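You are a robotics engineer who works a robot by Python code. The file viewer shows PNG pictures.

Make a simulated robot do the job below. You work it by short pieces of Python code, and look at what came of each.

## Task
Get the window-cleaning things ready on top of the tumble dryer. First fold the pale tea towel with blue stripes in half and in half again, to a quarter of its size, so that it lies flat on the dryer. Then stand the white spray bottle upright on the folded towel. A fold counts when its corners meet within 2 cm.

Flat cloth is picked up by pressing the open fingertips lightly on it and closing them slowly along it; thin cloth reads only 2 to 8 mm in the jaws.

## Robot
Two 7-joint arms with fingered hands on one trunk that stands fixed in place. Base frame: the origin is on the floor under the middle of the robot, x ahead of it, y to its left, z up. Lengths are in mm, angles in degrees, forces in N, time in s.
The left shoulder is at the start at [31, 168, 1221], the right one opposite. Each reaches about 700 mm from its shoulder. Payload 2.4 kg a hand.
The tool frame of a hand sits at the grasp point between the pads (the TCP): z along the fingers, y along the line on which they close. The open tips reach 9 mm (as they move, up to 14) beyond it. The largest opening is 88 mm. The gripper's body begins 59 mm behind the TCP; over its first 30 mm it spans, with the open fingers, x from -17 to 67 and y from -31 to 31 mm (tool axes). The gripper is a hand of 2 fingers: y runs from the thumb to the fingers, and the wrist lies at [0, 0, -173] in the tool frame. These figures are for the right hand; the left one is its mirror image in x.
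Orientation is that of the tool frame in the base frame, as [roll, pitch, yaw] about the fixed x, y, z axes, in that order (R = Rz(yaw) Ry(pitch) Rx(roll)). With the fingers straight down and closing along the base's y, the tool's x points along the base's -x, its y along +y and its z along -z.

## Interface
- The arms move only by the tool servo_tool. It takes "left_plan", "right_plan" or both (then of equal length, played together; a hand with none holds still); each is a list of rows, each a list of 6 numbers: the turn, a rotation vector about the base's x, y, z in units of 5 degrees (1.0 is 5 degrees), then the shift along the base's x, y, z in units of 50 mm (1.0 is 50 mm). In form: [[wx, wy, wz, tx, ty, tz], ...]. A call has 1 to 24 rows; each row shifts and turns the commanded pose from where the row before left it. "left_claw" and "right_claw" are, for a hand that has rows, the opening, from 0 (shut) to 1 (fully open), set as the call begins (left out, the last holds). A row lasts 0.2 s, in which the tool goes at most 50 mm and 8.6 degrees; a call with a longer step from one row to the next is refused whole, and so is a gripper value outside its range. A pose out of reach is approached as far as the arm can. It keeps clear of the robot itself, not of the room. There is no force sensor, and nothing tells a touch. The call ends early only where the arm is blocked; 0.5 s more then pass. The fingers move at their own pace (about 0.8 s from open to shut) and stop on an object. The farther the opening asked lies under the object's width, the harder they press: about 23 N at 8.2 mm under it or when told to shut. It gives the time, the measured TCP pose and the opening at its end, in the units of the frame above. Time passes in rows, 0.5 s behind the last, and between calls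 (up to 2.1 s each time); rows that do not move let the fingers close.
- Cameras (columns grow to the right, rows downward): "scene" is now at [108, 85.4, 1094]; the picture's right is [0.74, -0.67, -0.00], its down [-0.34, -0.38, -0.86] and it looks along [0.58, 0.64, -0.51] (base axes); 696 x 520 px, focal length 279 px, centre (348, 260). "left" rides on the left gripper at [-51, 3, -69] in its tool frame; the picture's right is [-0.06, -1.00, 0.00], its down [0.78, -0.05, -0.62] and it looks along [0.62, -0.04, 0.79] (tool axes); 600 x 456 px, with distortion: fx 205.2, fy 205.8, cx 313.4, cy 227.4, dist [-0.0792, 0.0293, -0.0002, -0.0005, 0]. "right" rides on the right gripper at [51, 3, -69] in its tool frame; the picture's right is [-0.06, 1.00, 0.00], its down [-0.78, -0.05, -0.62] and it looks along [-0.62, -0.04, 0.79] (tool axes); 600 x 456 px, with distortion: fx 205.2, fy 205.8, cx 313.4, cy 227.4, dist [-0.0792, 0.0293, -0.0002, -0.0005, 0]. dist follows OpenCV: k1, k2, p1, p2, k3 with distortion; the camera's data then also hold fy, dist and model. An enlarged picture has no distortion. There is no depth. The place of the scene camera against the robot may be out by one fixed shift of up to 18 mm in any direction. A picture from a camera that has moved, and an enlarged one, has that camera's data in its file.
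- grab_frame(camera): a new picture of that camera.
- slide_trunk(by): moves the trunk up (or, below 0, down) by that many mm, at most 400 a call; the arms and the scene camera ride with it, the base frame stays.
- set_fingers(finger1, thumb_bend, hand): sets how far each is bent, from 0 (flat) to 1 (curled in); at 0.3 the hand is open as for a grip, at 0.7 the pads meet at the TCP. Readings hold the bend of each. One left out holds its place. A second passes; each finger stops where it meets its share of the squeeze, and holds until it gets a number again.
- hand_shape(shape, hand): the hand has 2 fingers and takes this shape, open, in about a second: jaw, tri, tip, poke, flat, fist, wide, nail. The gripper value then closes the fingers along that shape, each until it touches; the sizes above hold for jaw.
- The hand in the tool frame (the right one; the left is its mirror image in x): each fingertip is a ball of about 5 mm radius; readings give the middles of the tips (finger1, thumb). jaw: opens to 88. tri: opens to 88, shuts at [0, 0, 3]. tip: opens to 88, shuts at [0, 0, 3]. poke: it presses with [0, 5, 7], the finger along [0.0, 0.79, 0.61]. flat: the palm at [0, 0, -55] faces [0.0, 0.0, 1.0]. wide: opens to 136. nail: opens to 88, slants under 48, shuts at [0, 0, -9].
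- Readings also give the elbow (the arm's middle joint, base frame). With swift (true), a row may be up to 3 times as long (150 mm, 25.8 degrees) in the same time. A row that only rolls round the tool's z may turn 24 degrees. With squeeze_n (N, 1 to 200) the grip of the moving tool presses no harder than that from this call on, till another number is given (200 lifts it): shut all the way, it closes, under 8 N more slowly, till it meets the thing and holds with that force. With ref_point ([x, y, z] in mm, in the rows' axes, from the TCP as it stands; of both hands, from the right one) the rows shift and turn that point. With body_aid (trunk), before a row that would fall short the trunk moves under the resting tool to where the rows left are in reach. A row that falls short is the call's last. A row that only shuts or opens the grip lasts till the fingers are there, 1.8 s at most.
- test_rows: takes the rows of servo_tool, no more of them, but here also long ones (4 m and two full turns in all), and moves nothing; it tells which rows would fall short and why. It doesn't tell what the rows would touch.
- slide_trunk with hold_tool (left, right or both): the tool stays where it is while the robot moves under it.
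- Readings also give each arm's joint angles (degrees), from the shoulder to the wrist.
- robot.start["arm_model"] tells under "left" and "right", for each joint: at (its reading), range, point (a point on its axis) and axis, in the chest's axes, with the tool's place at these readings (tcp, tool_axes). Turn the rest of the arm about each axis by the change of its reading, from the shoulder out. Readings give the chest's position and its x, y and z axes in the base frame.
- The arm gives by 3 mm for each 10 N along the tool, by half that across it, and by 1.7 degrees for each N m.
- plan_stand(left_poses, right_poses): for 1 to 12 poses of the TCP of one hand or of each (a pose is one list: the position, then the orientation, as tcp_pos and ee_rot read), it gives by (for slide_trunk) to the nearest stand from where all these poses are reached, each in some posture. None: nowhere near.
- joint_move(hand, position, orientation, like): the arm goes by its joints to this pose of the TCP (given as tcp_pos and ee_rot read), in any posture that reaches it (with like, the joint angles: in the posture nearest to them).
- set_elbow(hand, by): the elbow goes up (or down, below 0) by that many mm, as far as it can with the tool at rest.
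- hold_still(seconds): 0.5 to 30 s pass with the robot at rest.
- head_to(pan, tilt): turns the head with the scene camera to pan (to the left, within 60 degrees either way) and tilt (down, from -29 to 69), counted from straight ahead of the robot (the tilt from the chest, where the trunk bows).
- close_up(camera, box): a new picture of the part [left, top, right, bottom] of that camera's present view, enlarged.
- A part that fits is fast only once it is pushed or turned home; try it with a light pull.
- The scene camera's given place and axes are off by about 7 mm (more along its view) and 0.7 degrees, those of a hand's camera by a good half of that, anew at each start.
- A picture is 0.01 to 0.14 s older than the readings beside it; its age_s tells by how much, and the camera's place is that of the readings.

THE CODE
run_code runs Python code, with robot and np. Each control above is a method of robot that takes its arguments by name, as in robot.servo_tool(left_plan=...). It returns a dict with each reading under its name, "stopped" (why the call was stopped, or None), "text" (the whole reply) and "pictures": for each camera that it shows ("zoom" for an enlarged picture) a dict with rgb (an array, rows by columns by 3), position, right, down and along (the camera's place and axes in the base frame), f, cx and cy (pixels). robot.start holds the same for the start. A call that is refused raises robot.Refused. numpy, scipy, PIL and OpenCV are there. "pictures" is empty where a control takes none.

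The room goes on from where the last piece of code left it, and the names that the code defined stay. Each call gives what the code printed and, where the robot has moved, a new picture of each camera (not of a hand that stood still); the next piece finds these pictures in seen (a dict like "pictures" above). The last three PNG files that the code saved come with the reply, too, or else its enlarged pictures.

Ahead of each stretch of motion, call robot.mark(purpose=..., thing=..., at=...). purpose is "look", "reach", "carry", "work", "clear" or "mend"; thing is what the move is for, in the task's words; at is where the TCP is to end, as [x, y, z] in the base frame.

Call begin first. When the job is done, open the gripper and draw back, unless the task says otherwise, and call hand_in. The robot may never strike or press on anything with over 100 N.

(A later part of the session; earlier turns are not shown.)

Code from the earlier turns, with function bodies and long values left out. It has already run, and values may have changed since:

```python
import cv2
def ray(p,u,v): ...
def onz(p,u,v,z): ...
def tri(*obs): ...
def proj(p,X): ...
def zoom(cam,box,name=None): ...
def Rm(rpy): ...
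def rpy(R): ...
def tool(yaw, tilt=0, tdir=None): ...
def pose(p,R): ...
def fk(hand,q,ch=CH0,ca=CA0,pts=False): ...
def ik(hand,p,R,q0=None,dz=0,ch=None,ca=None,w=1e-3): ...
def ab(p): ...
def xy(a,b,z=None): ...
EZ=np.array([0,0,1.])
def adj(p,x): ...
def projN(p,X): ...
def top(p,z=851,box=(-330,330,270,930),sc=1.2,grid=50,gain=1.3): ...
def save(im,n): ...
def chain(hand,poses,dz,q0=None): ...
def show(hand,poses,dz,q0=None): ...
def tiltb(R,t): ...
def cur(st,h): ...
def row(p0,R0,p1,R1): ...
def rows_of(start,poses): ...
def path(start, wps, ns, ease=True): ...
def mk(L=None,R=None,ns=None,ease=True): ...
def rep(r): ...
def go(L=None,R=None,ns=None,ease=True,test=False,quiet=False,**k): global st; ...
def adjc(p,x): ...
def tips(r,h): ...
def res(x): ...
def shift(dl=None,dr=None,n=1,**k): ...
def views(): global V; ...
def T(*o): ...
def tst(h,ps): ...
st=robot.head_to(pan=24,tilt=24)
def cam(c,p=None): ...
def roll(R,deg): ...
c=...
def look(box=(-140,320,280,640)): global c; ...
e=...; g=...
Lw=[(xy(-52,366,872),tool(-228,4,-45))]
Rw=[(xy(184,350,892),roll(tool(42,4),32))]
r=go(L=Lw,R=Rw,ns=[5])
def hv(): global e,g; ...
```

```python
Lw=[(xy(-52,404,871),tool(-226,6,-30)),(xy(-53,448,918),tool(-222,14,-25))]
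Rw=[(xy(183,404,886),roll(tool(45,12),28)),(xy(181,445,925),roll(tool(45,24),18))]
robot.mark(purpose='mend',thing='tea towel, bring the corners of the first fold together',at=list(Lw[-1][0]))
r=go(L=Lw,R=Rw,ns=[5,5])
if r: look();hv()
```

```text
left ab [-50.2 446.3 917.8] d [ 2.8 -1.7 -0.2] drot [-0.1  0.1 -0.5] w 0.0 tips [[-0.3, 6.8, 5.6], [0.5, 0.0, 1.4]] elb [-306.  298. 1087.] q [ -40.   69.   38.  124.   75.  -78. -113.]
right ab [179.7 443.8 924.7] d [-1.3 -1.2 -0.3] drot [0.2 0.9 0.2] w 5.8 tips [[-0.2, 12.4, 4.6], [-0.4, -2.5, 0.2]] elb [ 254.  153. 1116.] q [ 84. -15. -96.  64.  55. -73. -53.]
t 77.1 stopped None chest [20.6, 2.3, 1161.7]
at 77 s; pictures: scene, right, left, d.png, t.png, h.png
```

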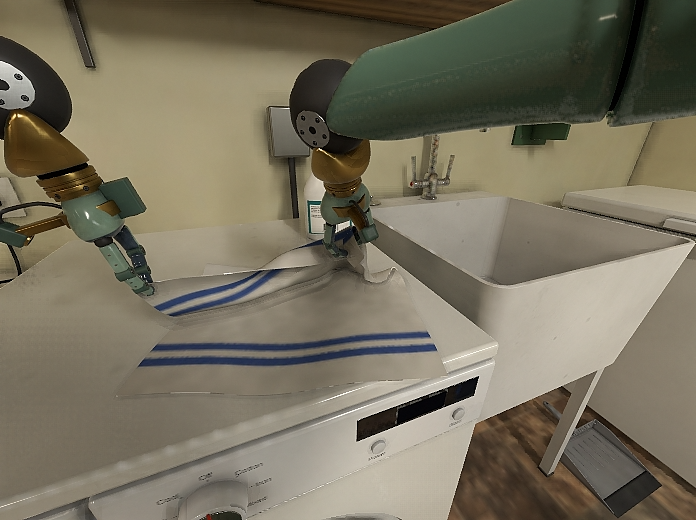

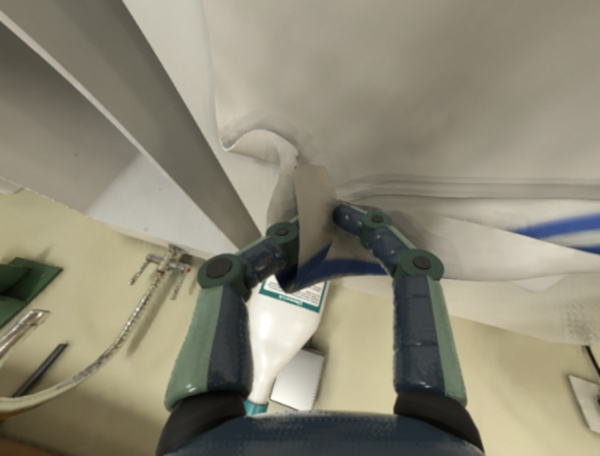

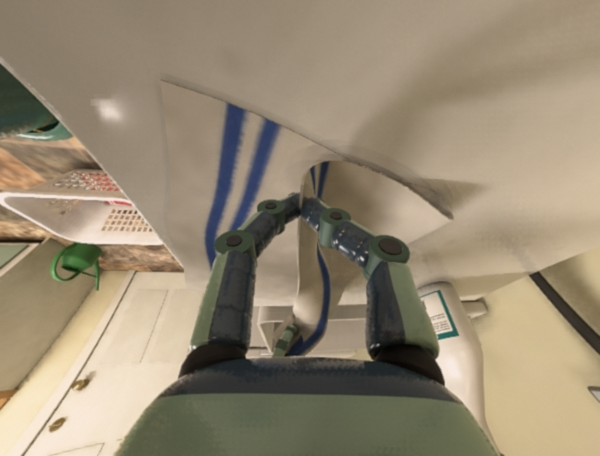

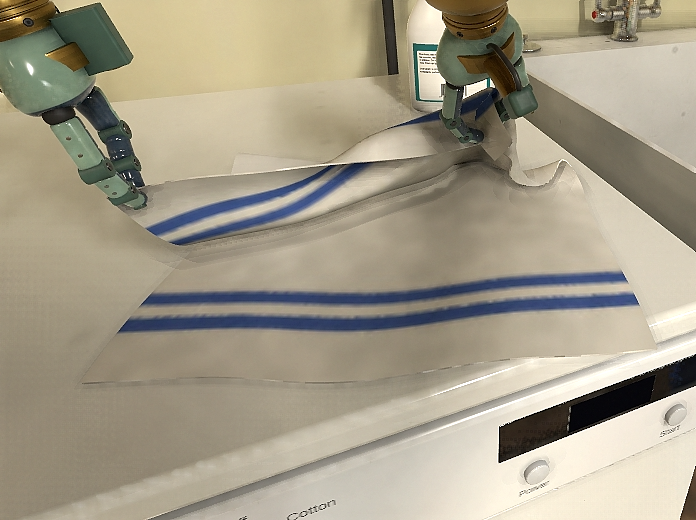

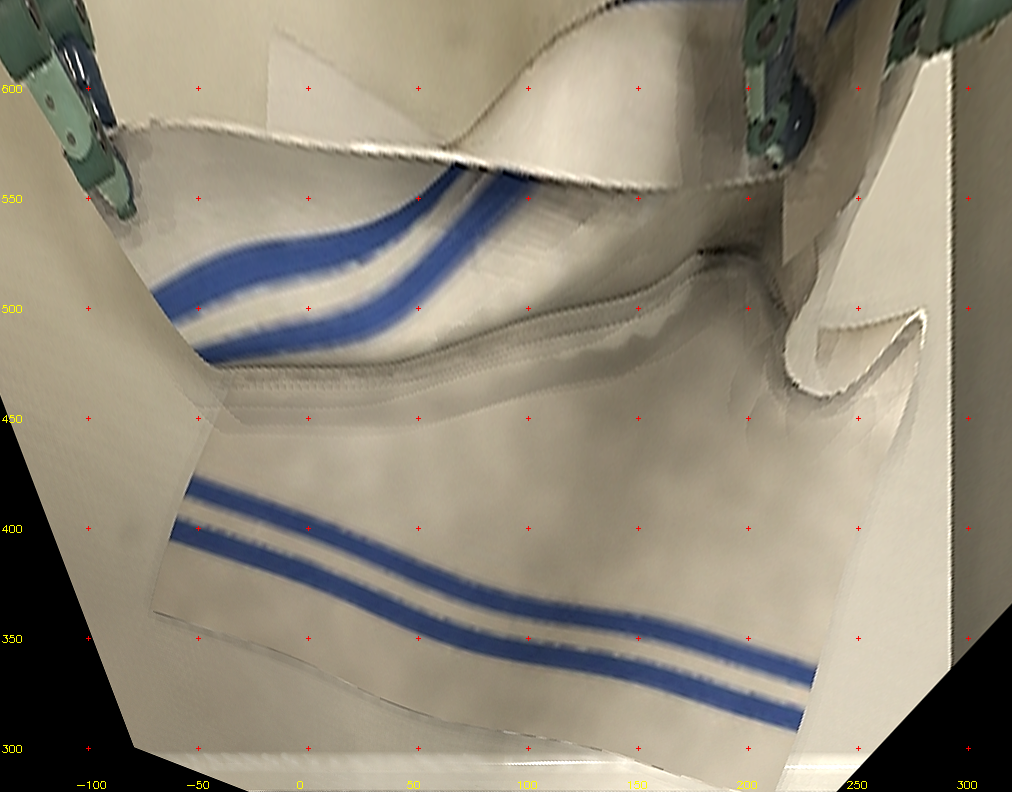

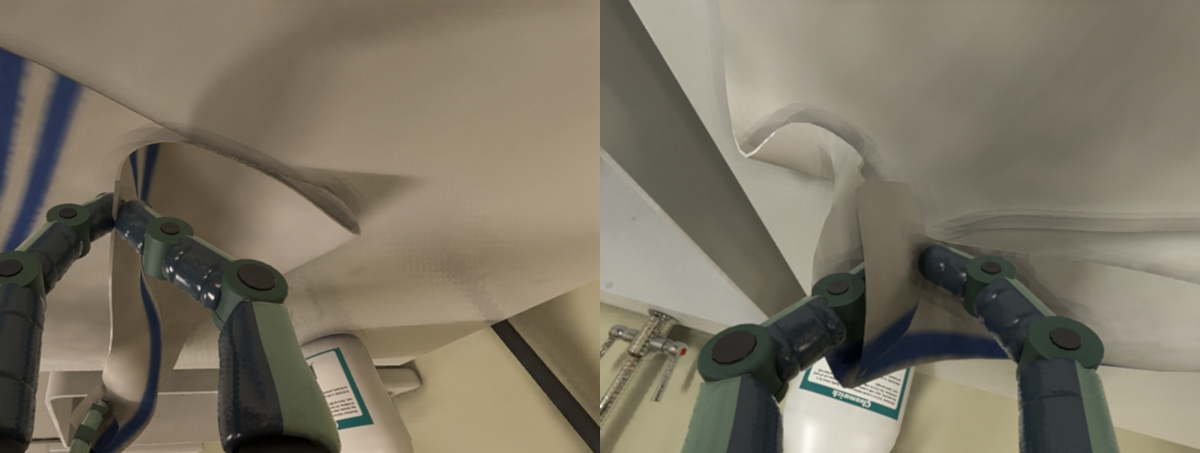

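```python
print('tip',T((g,358,232),(c,236,156)),'corner',ab(onz(c,82,384,851)),ab(onz(cam('left'),161,79,849)))
Lw=[(xy(-53,416,922),tool(-224,12,-25))]
Rw=[(xy(181,432,925),roll(tool(45,21),20))]
r=go(L=Lw,R=Rw,ns=[5])
if r: look();hv()
```

```text
tip (array([ -8.7, 564.6, 878.2]), [1.0, 1.0]) corner [-71.9 364.9 851. ] [-75.7 365.8 849. ]
left ab [-50.6 414.3 922.3] d [ 2.4 -1.7  0.3] drot [-0.2  0.2 -0.1] w 0.0 tips [[-0.3, 6.8, 5.6], [0.0, 0.1, 1.3]] elb [-309.  289. 1083.] q [ -42.   66.   40.  132.   72.  -83. -109.]
right ab [178.1 431.1 926.5] d [-2.9 -0.9  1.5] drot [0.2 0.7 0.4] w 5.8 tips [[-0.2, 12.4, 4.6], [-0.4, -2.5, 0.2]] elb [ 254.  152. 1118.] q [ 85. -15. -97.  66.  55. -78. -51.]
t 78.6 stopped None chest [20.5, 2.2, 1161.7]
at 79 s; pictures: scene, right, left, d.png, t.png, h.png
```

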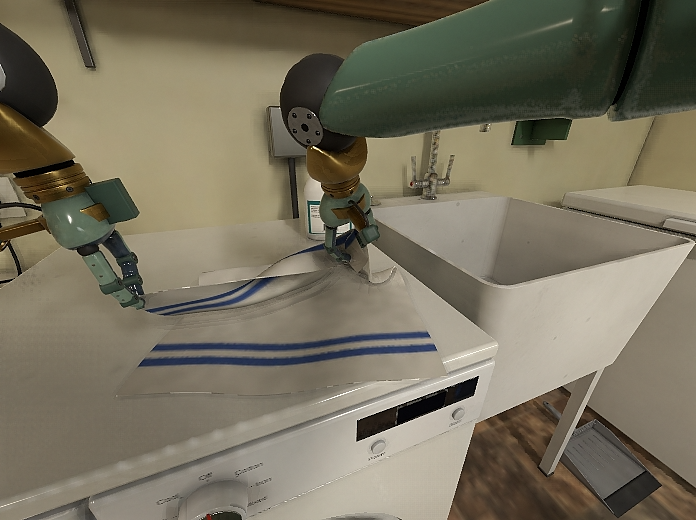

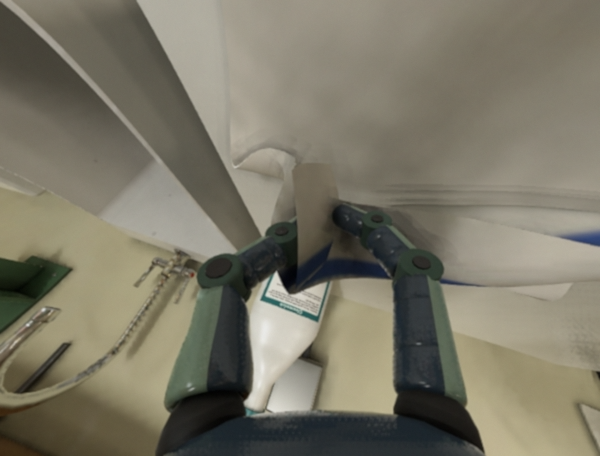

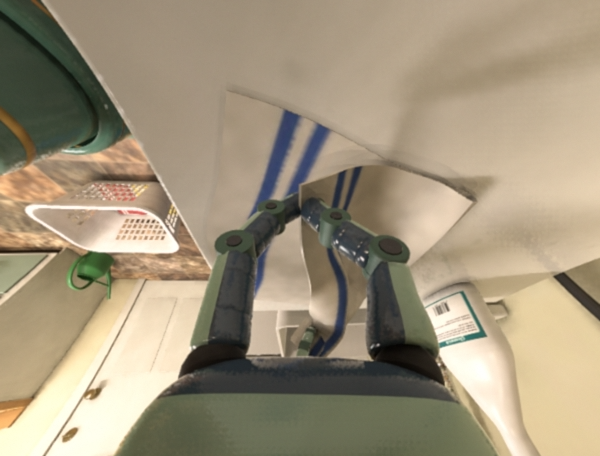

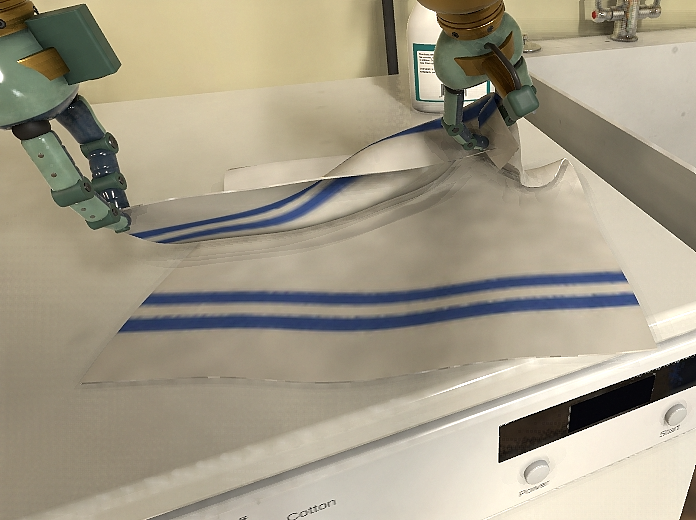

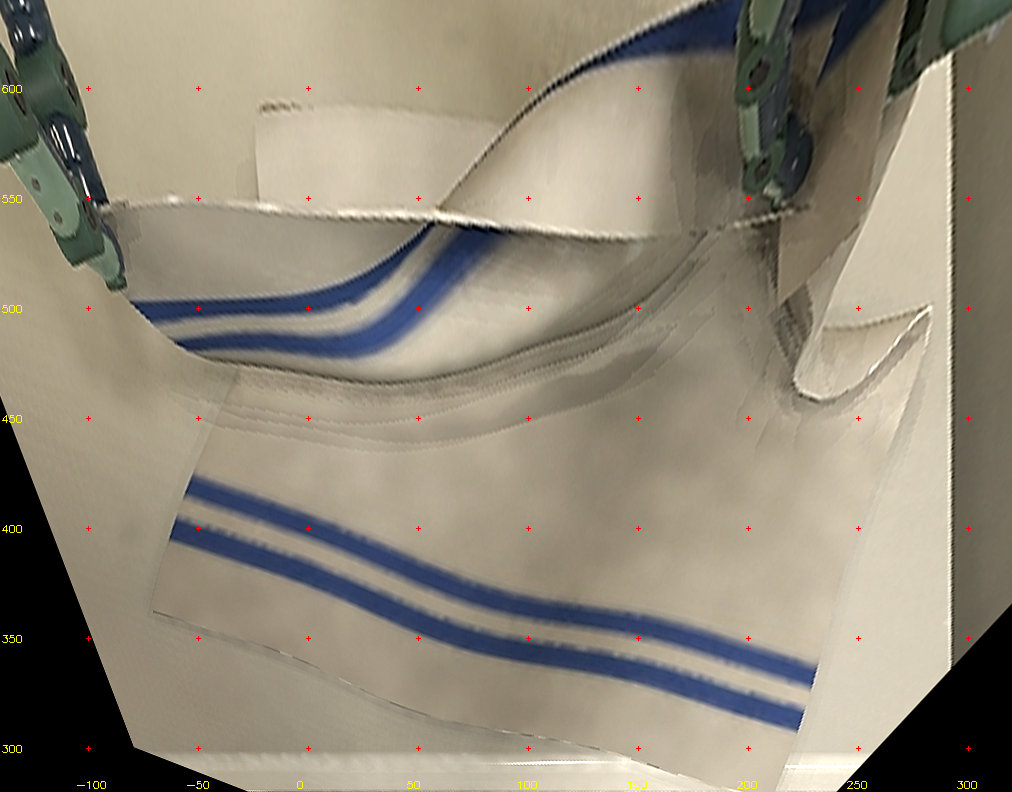

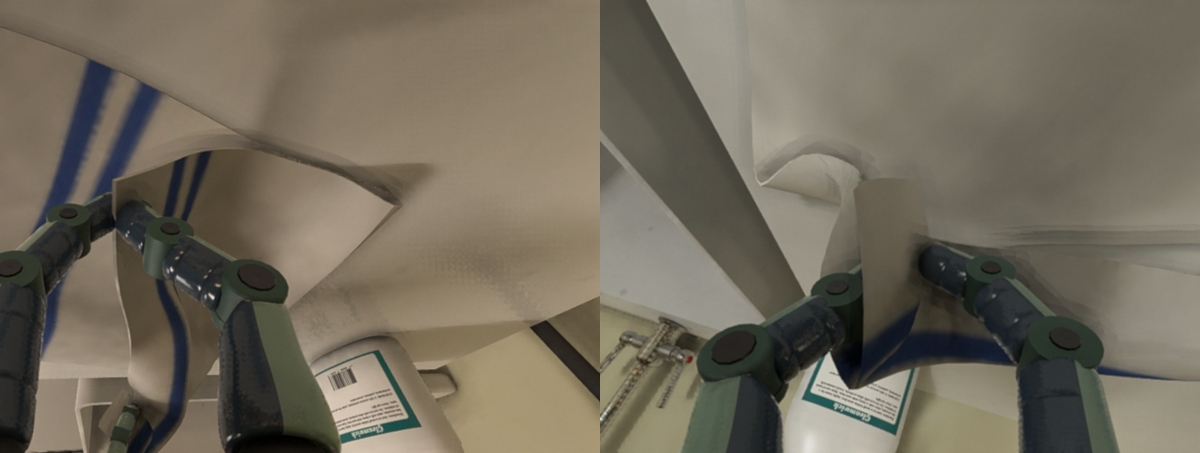

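```python
print('L tip',T((g,400,205),(c,226,170)))
print('R tip',T((e,160,185),(c,566,160)),'R low',T((e,218,155),(c,528,187)))
print('R corner',ab(onz(c,657,347,851)),'R stripes',ab(onz(c,636,299,852)),ab(onz(c,625,277,852)))
d=cam('scene',zoom('scene',[315,220,425,305]));save(np.clip(d['rgb']*1.3,0,255).astype('u1'),'d.png')
f=cam('right',zoom('right',[210,120,390,310]));save(f['rgb'],'e.png')
```

```text
L tip (array([-17.4, 551.8, 870.8]), [0.4, 0.4])
R tip (array([271.5, 479.7, 863.3]), [0.4, 0.4]) R low (array([225.4, 453.6, 860.8]), [6.1, 6.1])
R corner [213.2 279.6 851. ] R stripes [225.3 313.9 852. ] [231.5 333.5 852. ]
at 79 s; pictures: d.png, e.png
```

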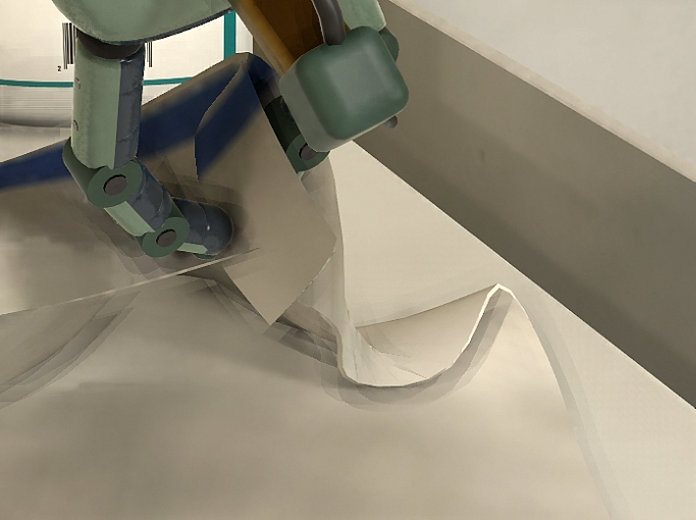

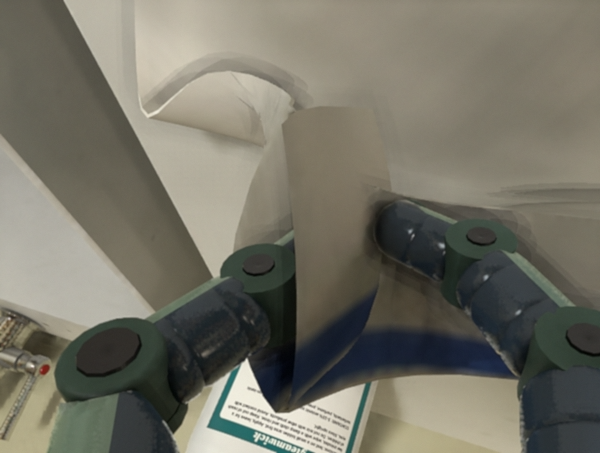

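```python
Lw=[(xy(-58,400,902),tool(-232,8,-35)),(xy(-63,386,872),tool(-240,5,-50))]
Rw=[(xy(175,368,917),roll(tool(36,12),26)),(xy(169,328,888),roll(tool(30,4),32))]
robot.mark(purpose='work',thing='tea towel, first fold',at=list(Lw[-1][0]))
r=go(L=Lw,R=Rw,ns=[5,5])
if r: look((-140,320,240,620));hv()
```

```text
left ab [-59.8 383.7 874.3] d [ 3.2 -2.3  2.3] drot [-0.7 -0.2 -0.1] w 0.0 tips [[-0.3, 6.8, 5.6], [0.0, 0.1, 1.3]] elb [-306.  294. 1090.] q [ -46.   70.   29.  132.   68.  -77. -120.]
right ab [163.5 327.7 889.1] d [-5.5 -0.3  1.1] drot [0.7 0.8 0.5] w 7.0 tips [[0.1, 13.9, 5.2], [-0.4, -2.5, 0.2]] elb [ 250.  151. 1097.] q [  81.  -14. -104.   82.   57. -101.  -22.]
t 81.1 stopped None chest [20.3, 2.2, 1161.7]
at 81 s; pictures: scene, right, left, d.png, t.png, h.png
```

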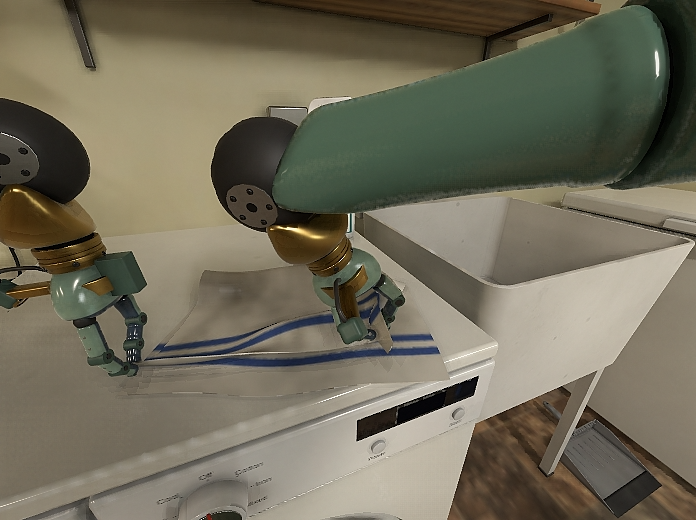

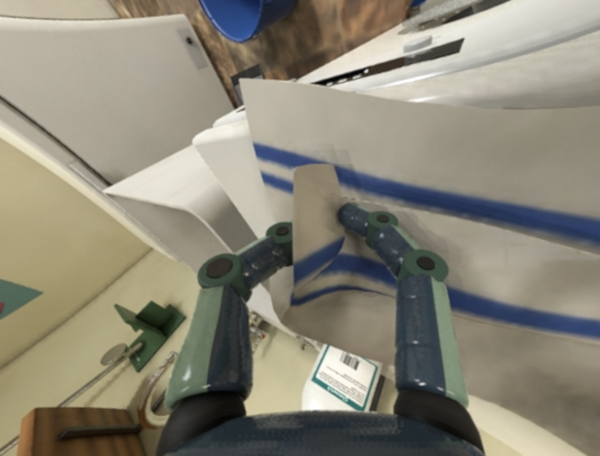

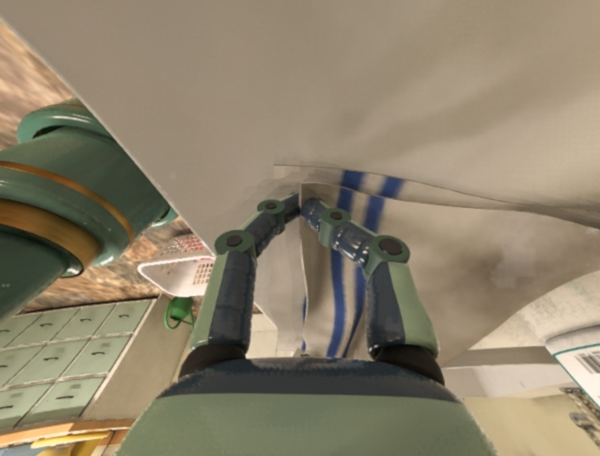

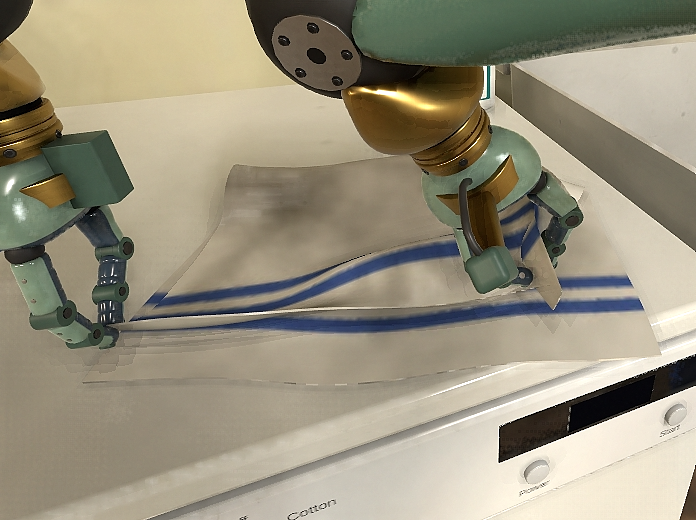

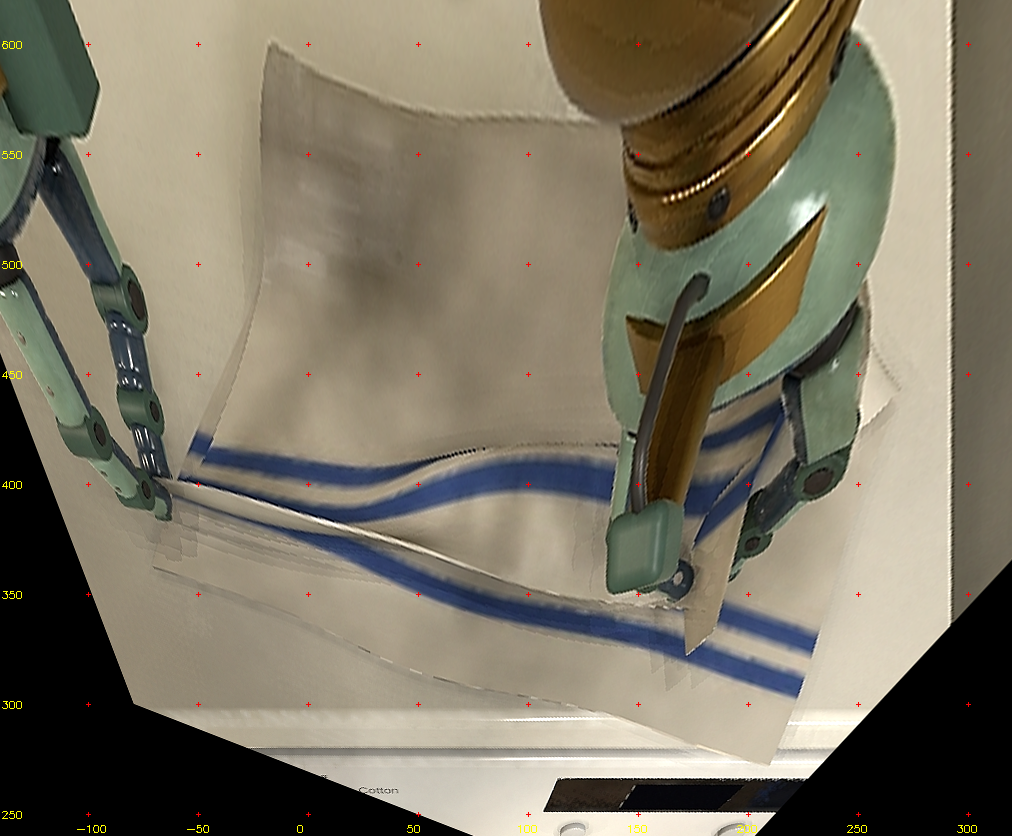

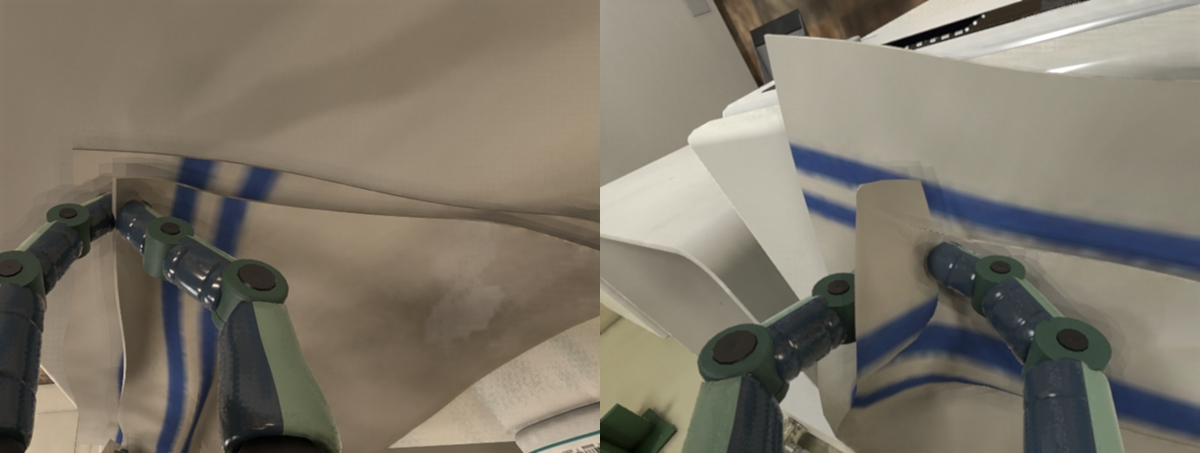

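```python
Lw=[(xy(-63,386,870),tool(-240,5,-50))]
Rw=[(xy(165,309,880),roll(tool(28,-10),32))]
r=go(L=Lw,R=Rw,ns=[5])
if r: look((-140,320,240,620));hv()
```

```text
left ab [-58.5 381.5 872.5] d [ 4.5 -4.5  2.5] drot [-0.8 -0.2 -0.1] w 0.0 tips [[-0.3, 6.8, 5.6], [-0.1, 0.0, 1.1]] elb [-306.  294. 1090.] q [ -46.   70.   29.  132.   67.  -77. -120.]
right ab [160.9 308.2 881.6] d [-4.1 -0.8  1.6] drot [0.9 0.5 0.6] w 7.6 tips [[0.6, 15.3, 5.1], [-0.4, -2.5, 0.2]] elb [ 243.  147. 1084.] q [  78.  -16. -101.   74.   65. -106.  -24.]
t 82.8 stopped None chest [20.2, 2.2, 1161.7]
at 83 s; pictures: scene, right, d.png, t.png, h.png
```

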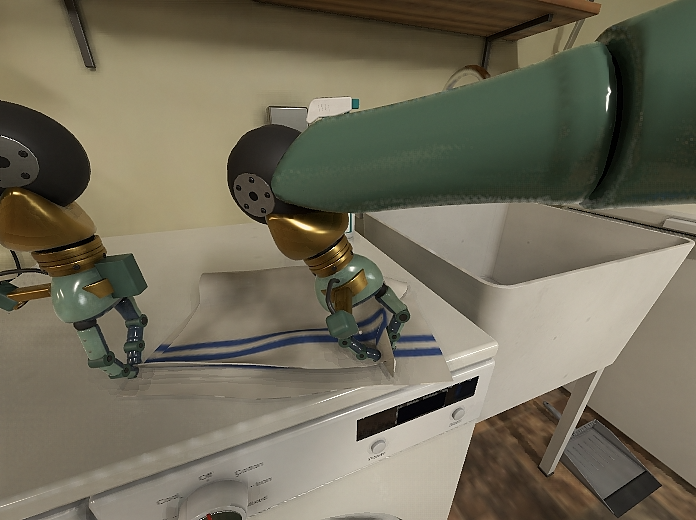

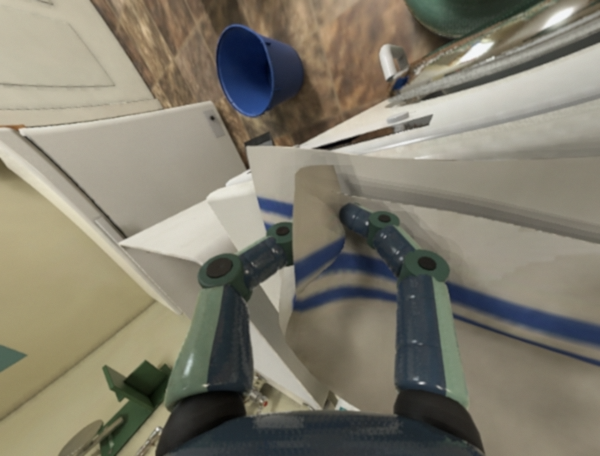

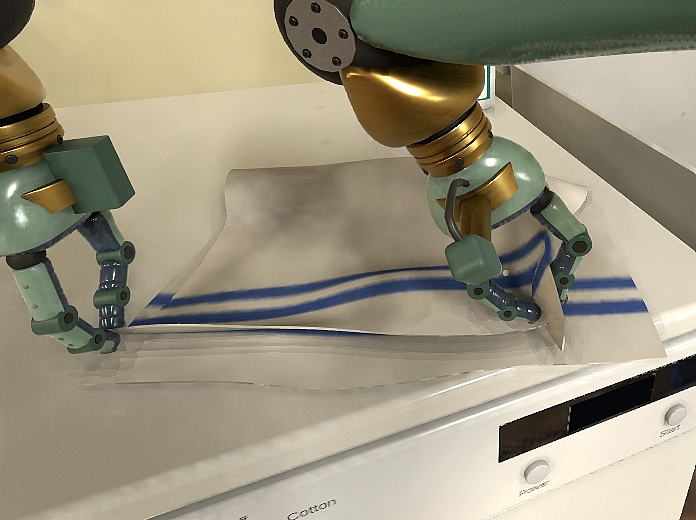

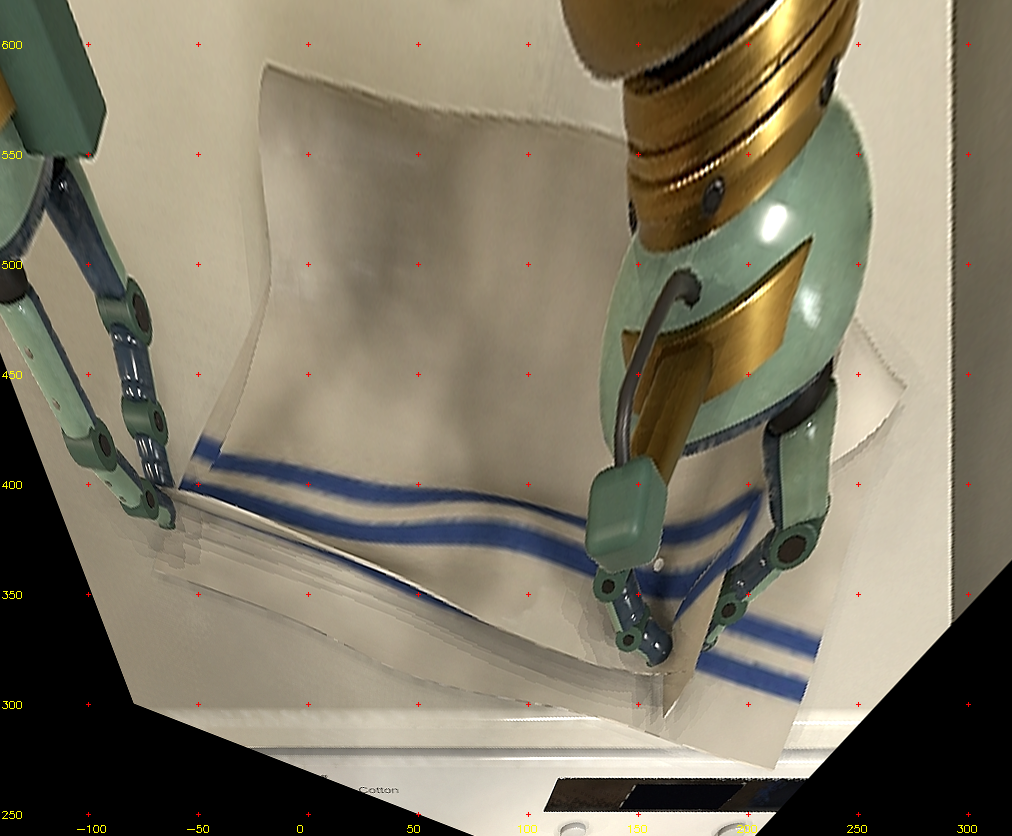

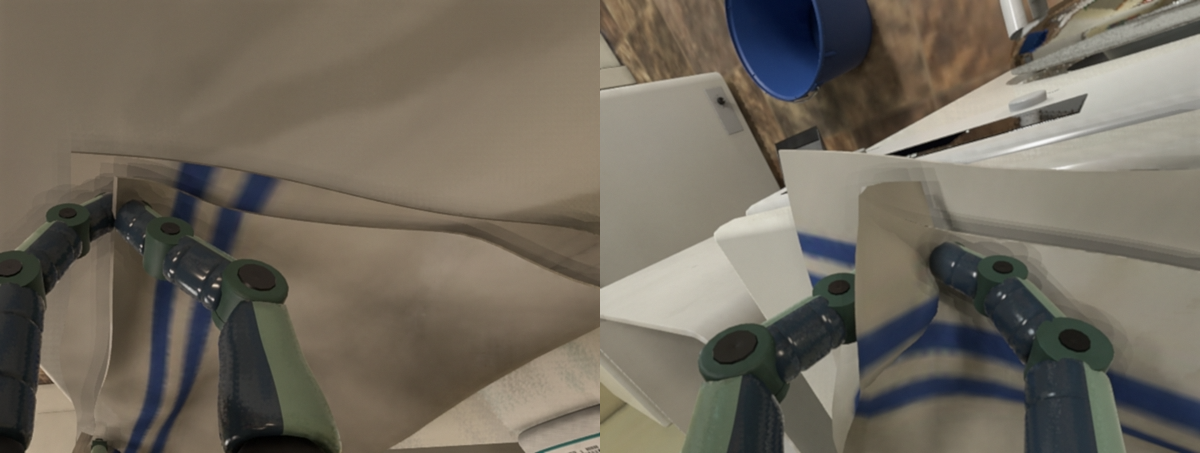

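```python
Rw=[(xy(182,306,893),roll(tool(28,-8),30)),(xy(200,298,935),roll(tool(28,5),18))]
robot.mark(purpose='clear',thing='right corner of the tea towel',at=list(Rw[-1][0]))
r=go(R=Rw,ns=[3,4],right_claw=.6)
if r: look((-140,320,240,620));hv()
```

```text
left ab [-61.9 384.2 869.9] d [ 1.1 -1.8 -0.1] drot [-0.3  0.4 -0. ] w 0.0 tips [[-0.3, 6.8, 5.6], [-0.1, 0.0, 1.1]] elb [-307.  297. 1097.] q [ -48.   71.   30.  131.   67.  -76. -120.]
right ab [199.9 296.1 934.6] d [-0.1 -1.9 -0.4] drot [ 0.2 -0.   0.2] w 54.5 tips [[0.0, 32.3, 2.9], [0.4, -33.0, 3.0]] elb [ 325.  108. 1125.] q [ 87.   3. -96. 100.  66. -97. -21.]
t 84.6 stopped None chest [20.1, 1.7, 1163.7]
at 85 s; pictures: scene, right, left, d.png, t.png, h.png
```

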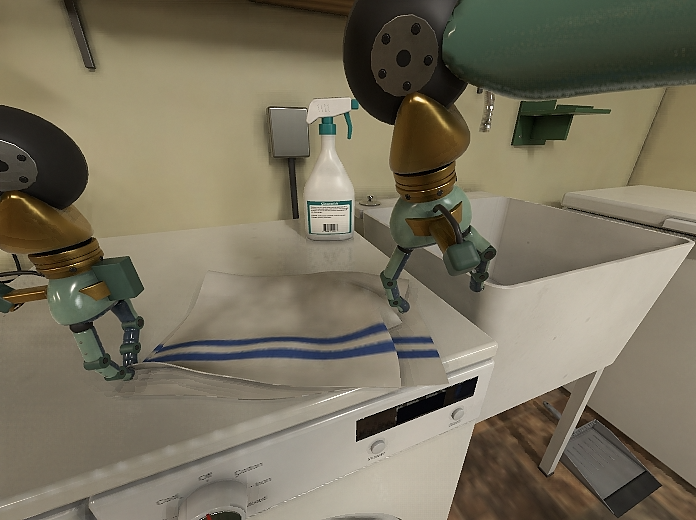

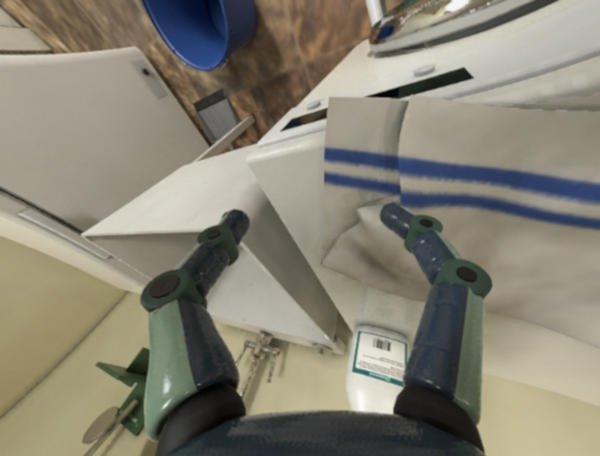

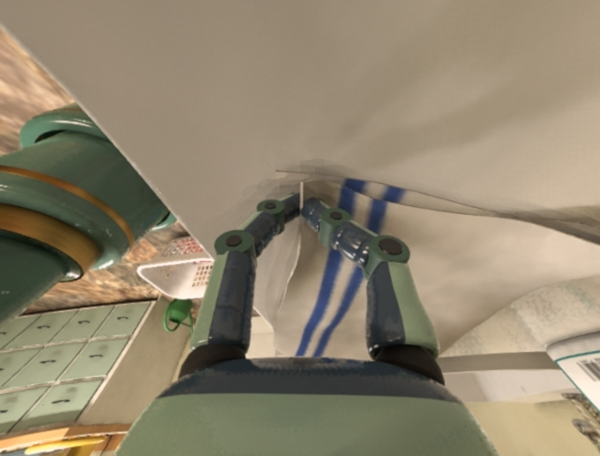

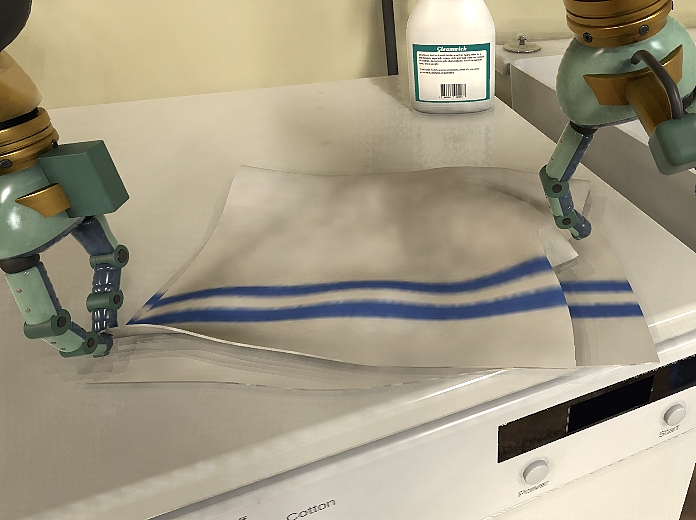

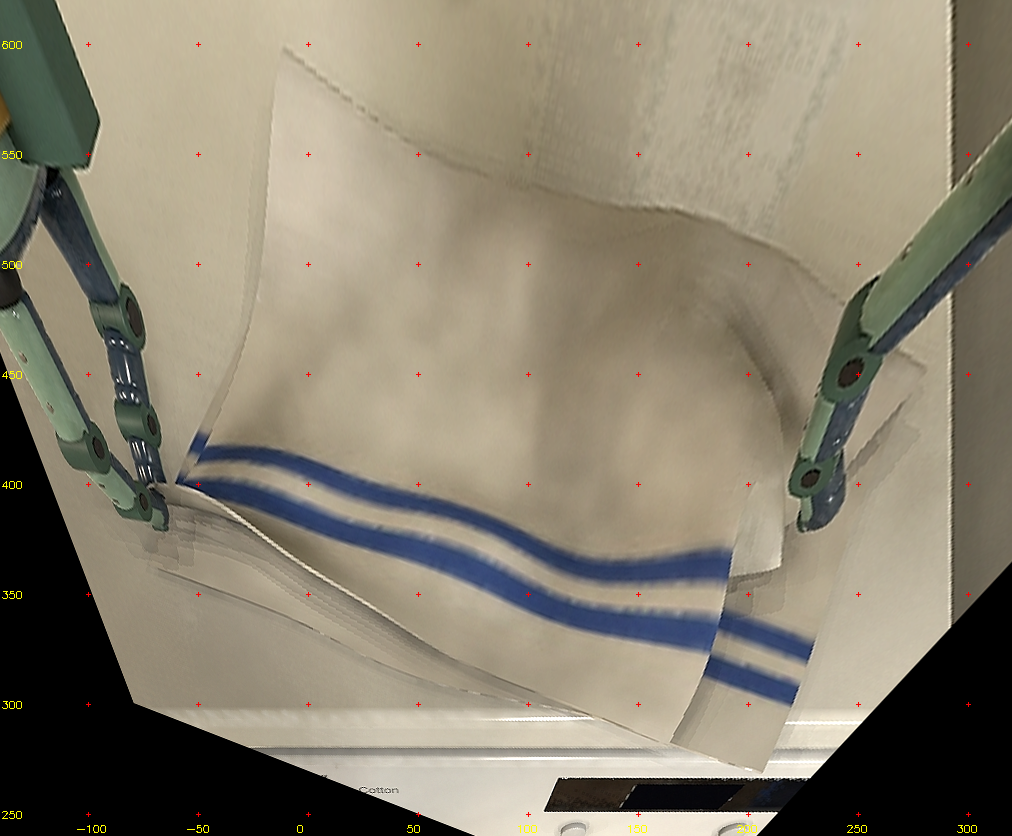

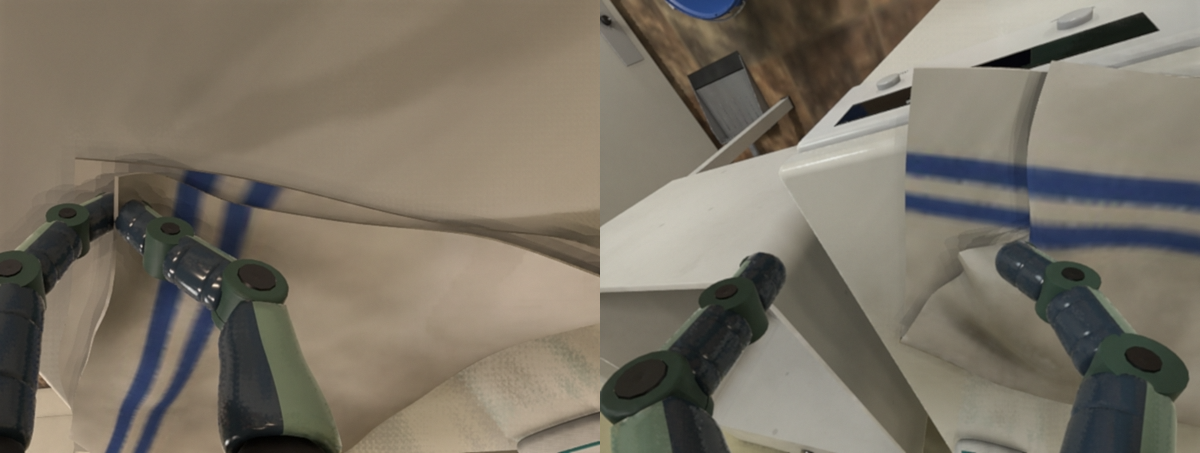

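```python
d=cam('scene',zoom('scene',[345,260,460,400]));save(np.clip(d['rgb']*1.3,0,255).astype('u1'),'d.png')
f=cam('right',zoom('right',[300,80,480,310]));save(np.clip(cv2.resize(f['rgb'],None,fx=1.6,fy=1.6,interpolation=cv2.INTER_CUBIC)*1.2,0,255).astype('u1'),'e.png')
save(top(cam('right'),z=854,box=(-100,320,240,620),sc=2.2),'t.png')
```

```text
at 85 s; pictures: d.png, e.png, t.png
```

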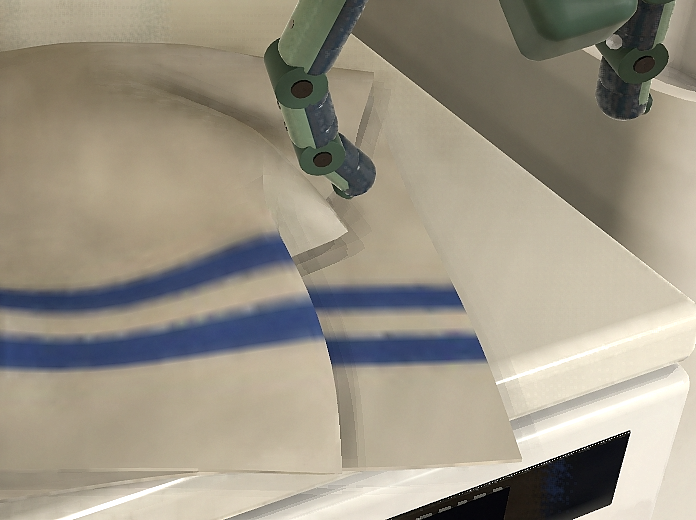

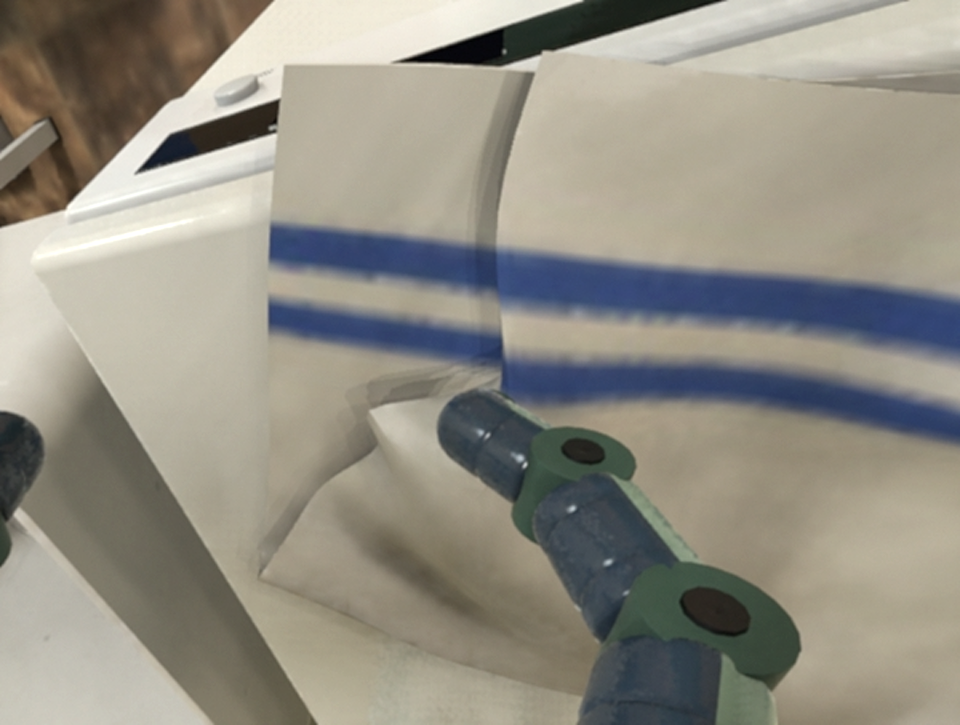

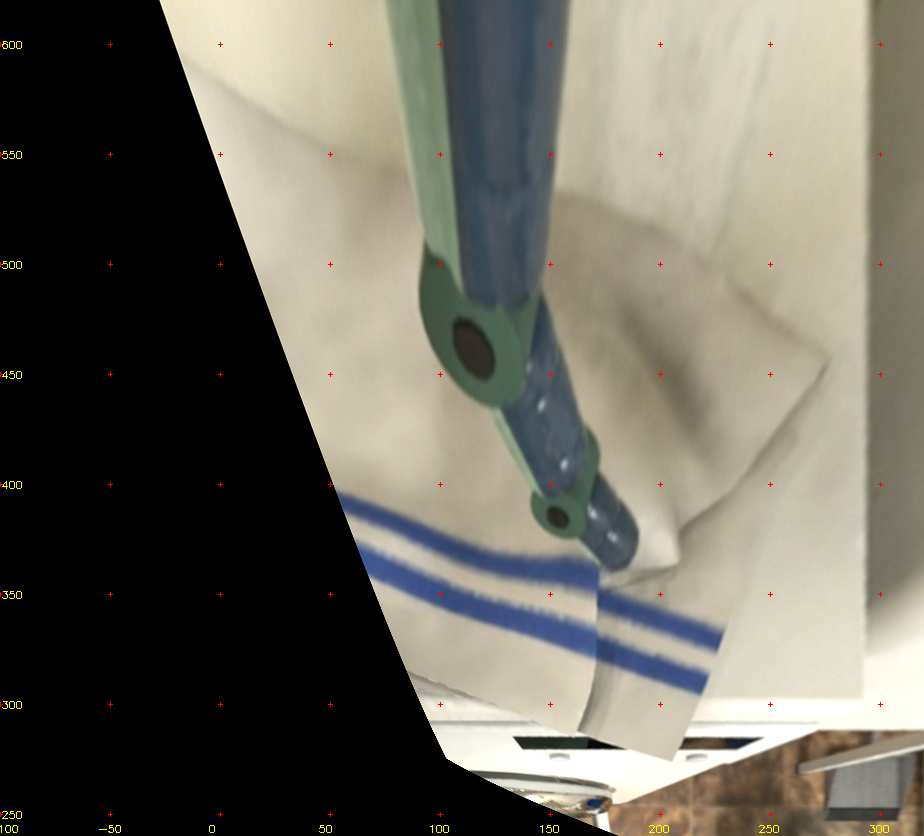

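```python
k=1/1.6
for nm,p1,p2 in [('top corner',(342,473),(543,50)),('low corner',(522,460),(284,65)),('outer str near',(324,337),(497,250)),('outer str far',(309,298),(499,300)),('inner near',(292,262),(502,357)),('inner far',(279,232),(506,400)),('pleat',(348,231),(369,411)),('crease',(374,72),(260,577))]:
    print(nm,T((d,*p1),(f,p2[0]*k,p2[1]*k)))
print('L tip',T((c,241,166),(cam('left'),600,250)))
```

```text
top corner (array([161.8, 283. , 854.4]), [2.4, 2.4])
low corner (array([209.2, 274. , 847.7]), [2.3, 2.3])
outer str near (array([170.2, 308.4, 872.9]), [2.5, 2.5])
outer str far (array([169.8, 315.1, 880. ]), [1.9, 1.9])
inner near (array([169.6, 324.4, 885. ]), [1.9, 1.9])
inner far (array([169. , 330.7, 890.4]), [1.7, 1.7])
pleat (array([203.4, 349.7, 868.3]), [2.4, 2.4])
crease (array([246. , 402.3, 887.5]), [1.2, 1.2])
L tip (array([ -3.4, 535.4, 874.1]), [6.2, 6.2])
at 85 s; pictures: none, as the robot has not moved
```

```python
def frame(z,y):
    z=np.array(z,float);z/=np.linalg.norm(z);y=np.array(y,float);y-=z*(y@z);y/=np.linalg.norm(y)
    return np.array([np.cross(y,z),y,z]).T
E=xy(.956,-.29,0);Sd=xy(.29,.956,0)
def side(p,rl):
    p=np.radians(p);rl=np.radians(rl)
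    z=-E*np.sin(p)-EZ*np.cos(p);t=EZ*np.sin(p)-E*np.cos(p)
    return frame(z,Sd*np.cos(rl)-t*np.sin(rl))
RG=side(45,28);print(ab(RG[:,0]*100))
G=xy(160,303,869)
Rw=[(G+E*36+EZ*16,RG)]
robot.mark(purpose='mend',thing='upper right corner of the tea towel, new grip',at=list(Rw[-1][0]))
r=go(R=Rw,ns=[17],right_claw=.3)
if r:
    d=cam('scene',zoom('scene',[345,290,460,400]));save(np.clip(d['rgb']*1.3,0,255).astype('u1'),'d.png')
    f=cam('right',zoom('right',[210,130,430,300]));save(np.clip(f['rgb']*1.2,0,255).astype('u1'),'e.png')
```

```text
[-46.1  63.1  62.4]
left ab [-61.9 384.1 869.9] d [ 1.1 -1.9 -0.1] drot [-0.3  0.4 -0. ] w 0.0 tips [[-0.3, 6.8, 5.6], [-0.1, 0.0, 1.1]] elb [-308.  295. 1093.] q [ -48.   70.   30.  131.   68.  -77. -120.]
right ab [196.1 290.8 885.7] d [ 1.7 -1.7  0.7] drot [-0.1 -0.1  0.2] w 26.3 tips [[0.0, 17.7, 3.7], [0.1, -18.6, 3.6]] elb [ 348.    3. 1008.] q [ 56.  22. -68.  88.  95. -72.  53.]
t 88.4 stopped None chest [19.7, 1.3, 1161.0]
at 88 s; pictures: scene, right, d.png, e.png
```

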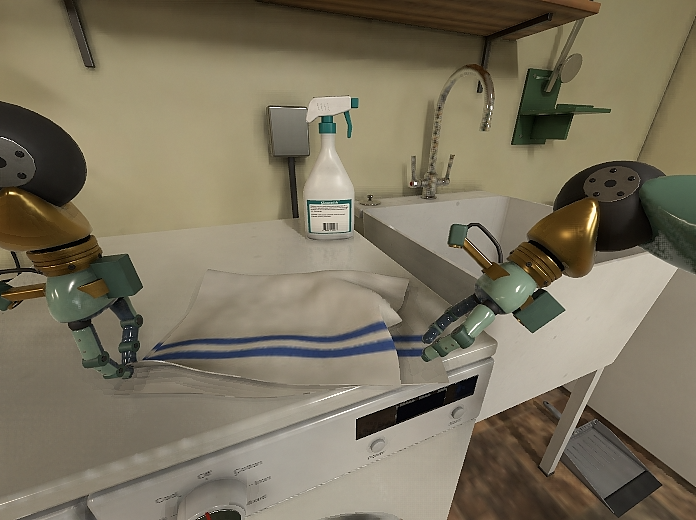

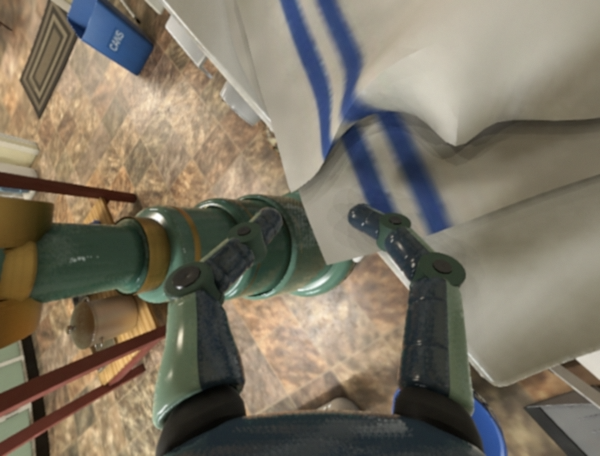

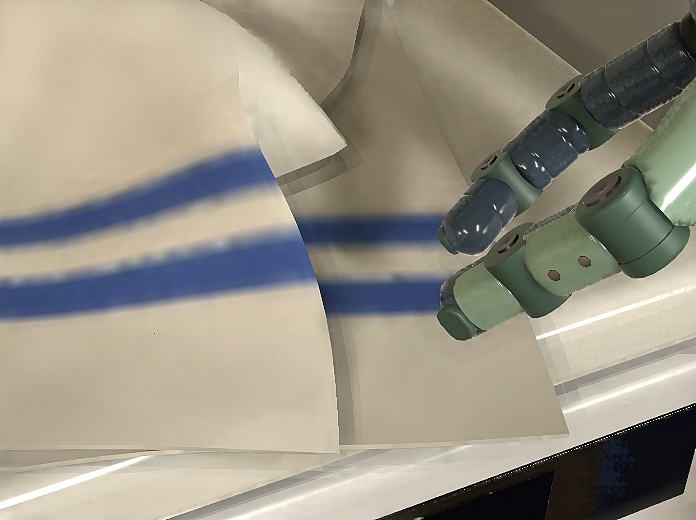

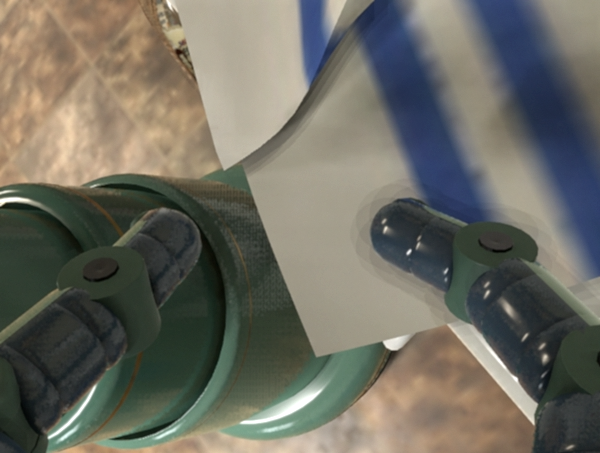

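```python
print('corner',T((d,338,452),(f,222,170)),'low corner',T((d,567,435),(f,316,356)))
print('outer near',T((d,318,281),(f,310,88)))
# edge points from the scene picture, matched along the epipolar line to the edge in the hand picture
edge_f=np.array([(222,170),(245,157),(270,141),(290,120),(303,100),(310,86),(322,62),(335,35),(345,10)],float)
ef=np.vstack([np.linspace(edge_f[i],edge_f[i+1],20) for i in range(len(edge_f)-1)])
for uv in [(338,420),(337,385),(333,350),(327,315),(318,281),(301,232)]:
    best=min((tri((d,*uv),(f,*q)) for q in ef),key=lambda t:t[1][0]);print(uv,ab(best[0]),best[1])
print([ab(t) for t in tips(st,'right')],[ (proj(d,t),proj(f,t)) for t in tips(st,'right')])
print('tip by pictures',T((d,472,222),(f,402,232)),T((d,468,305),(f,170,240)))
print('pleat',T((d,346,146),(cam('right'),457,146)))
```

```text
corner (array([163.1, 284.1, 851.9]), [1.7, 1.7]) low corner (array([209.9, 273.4, 847.6]), [1.0, 1.0])
outer near (array([173. , 311.5, 868. ]), [2.1, 2.1])
(338, 420) [164.9 286.  856.9] [0.7, 0.7]
(337, 385) [167.2 289.7 861. ] [0.0, 0.0]
(333, 350) [169.9 296.1 863.1] [0.0, 0.0]
(327, 315) [172.1 302.5 865.7] [0.0, 0.0]
(318, 281) [173.2 308.4 869.1] [0.0, 0.0]
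(301, 232) [173.5 316.7 875. ] [0.0, 0.0]
[array([203.7, 304.9, 877.2]), array([183. , 277.7, 889.4])] [(array([458.1, 224.1]), array([376.5, 239. ])), (array([460. , 292.4]), array([156. , 249.3]))]
tip by pictures (array([206.7, 307.2, 875.8]), [1.9, 1.9]) (array([183.4, 278.2, 886.5]), [1.7, 1.7])
pleat (array([209. , 358.1, 859.8]), [2.1, 2.1])
at 88 s; pictures: none, as the robot has not moved
```

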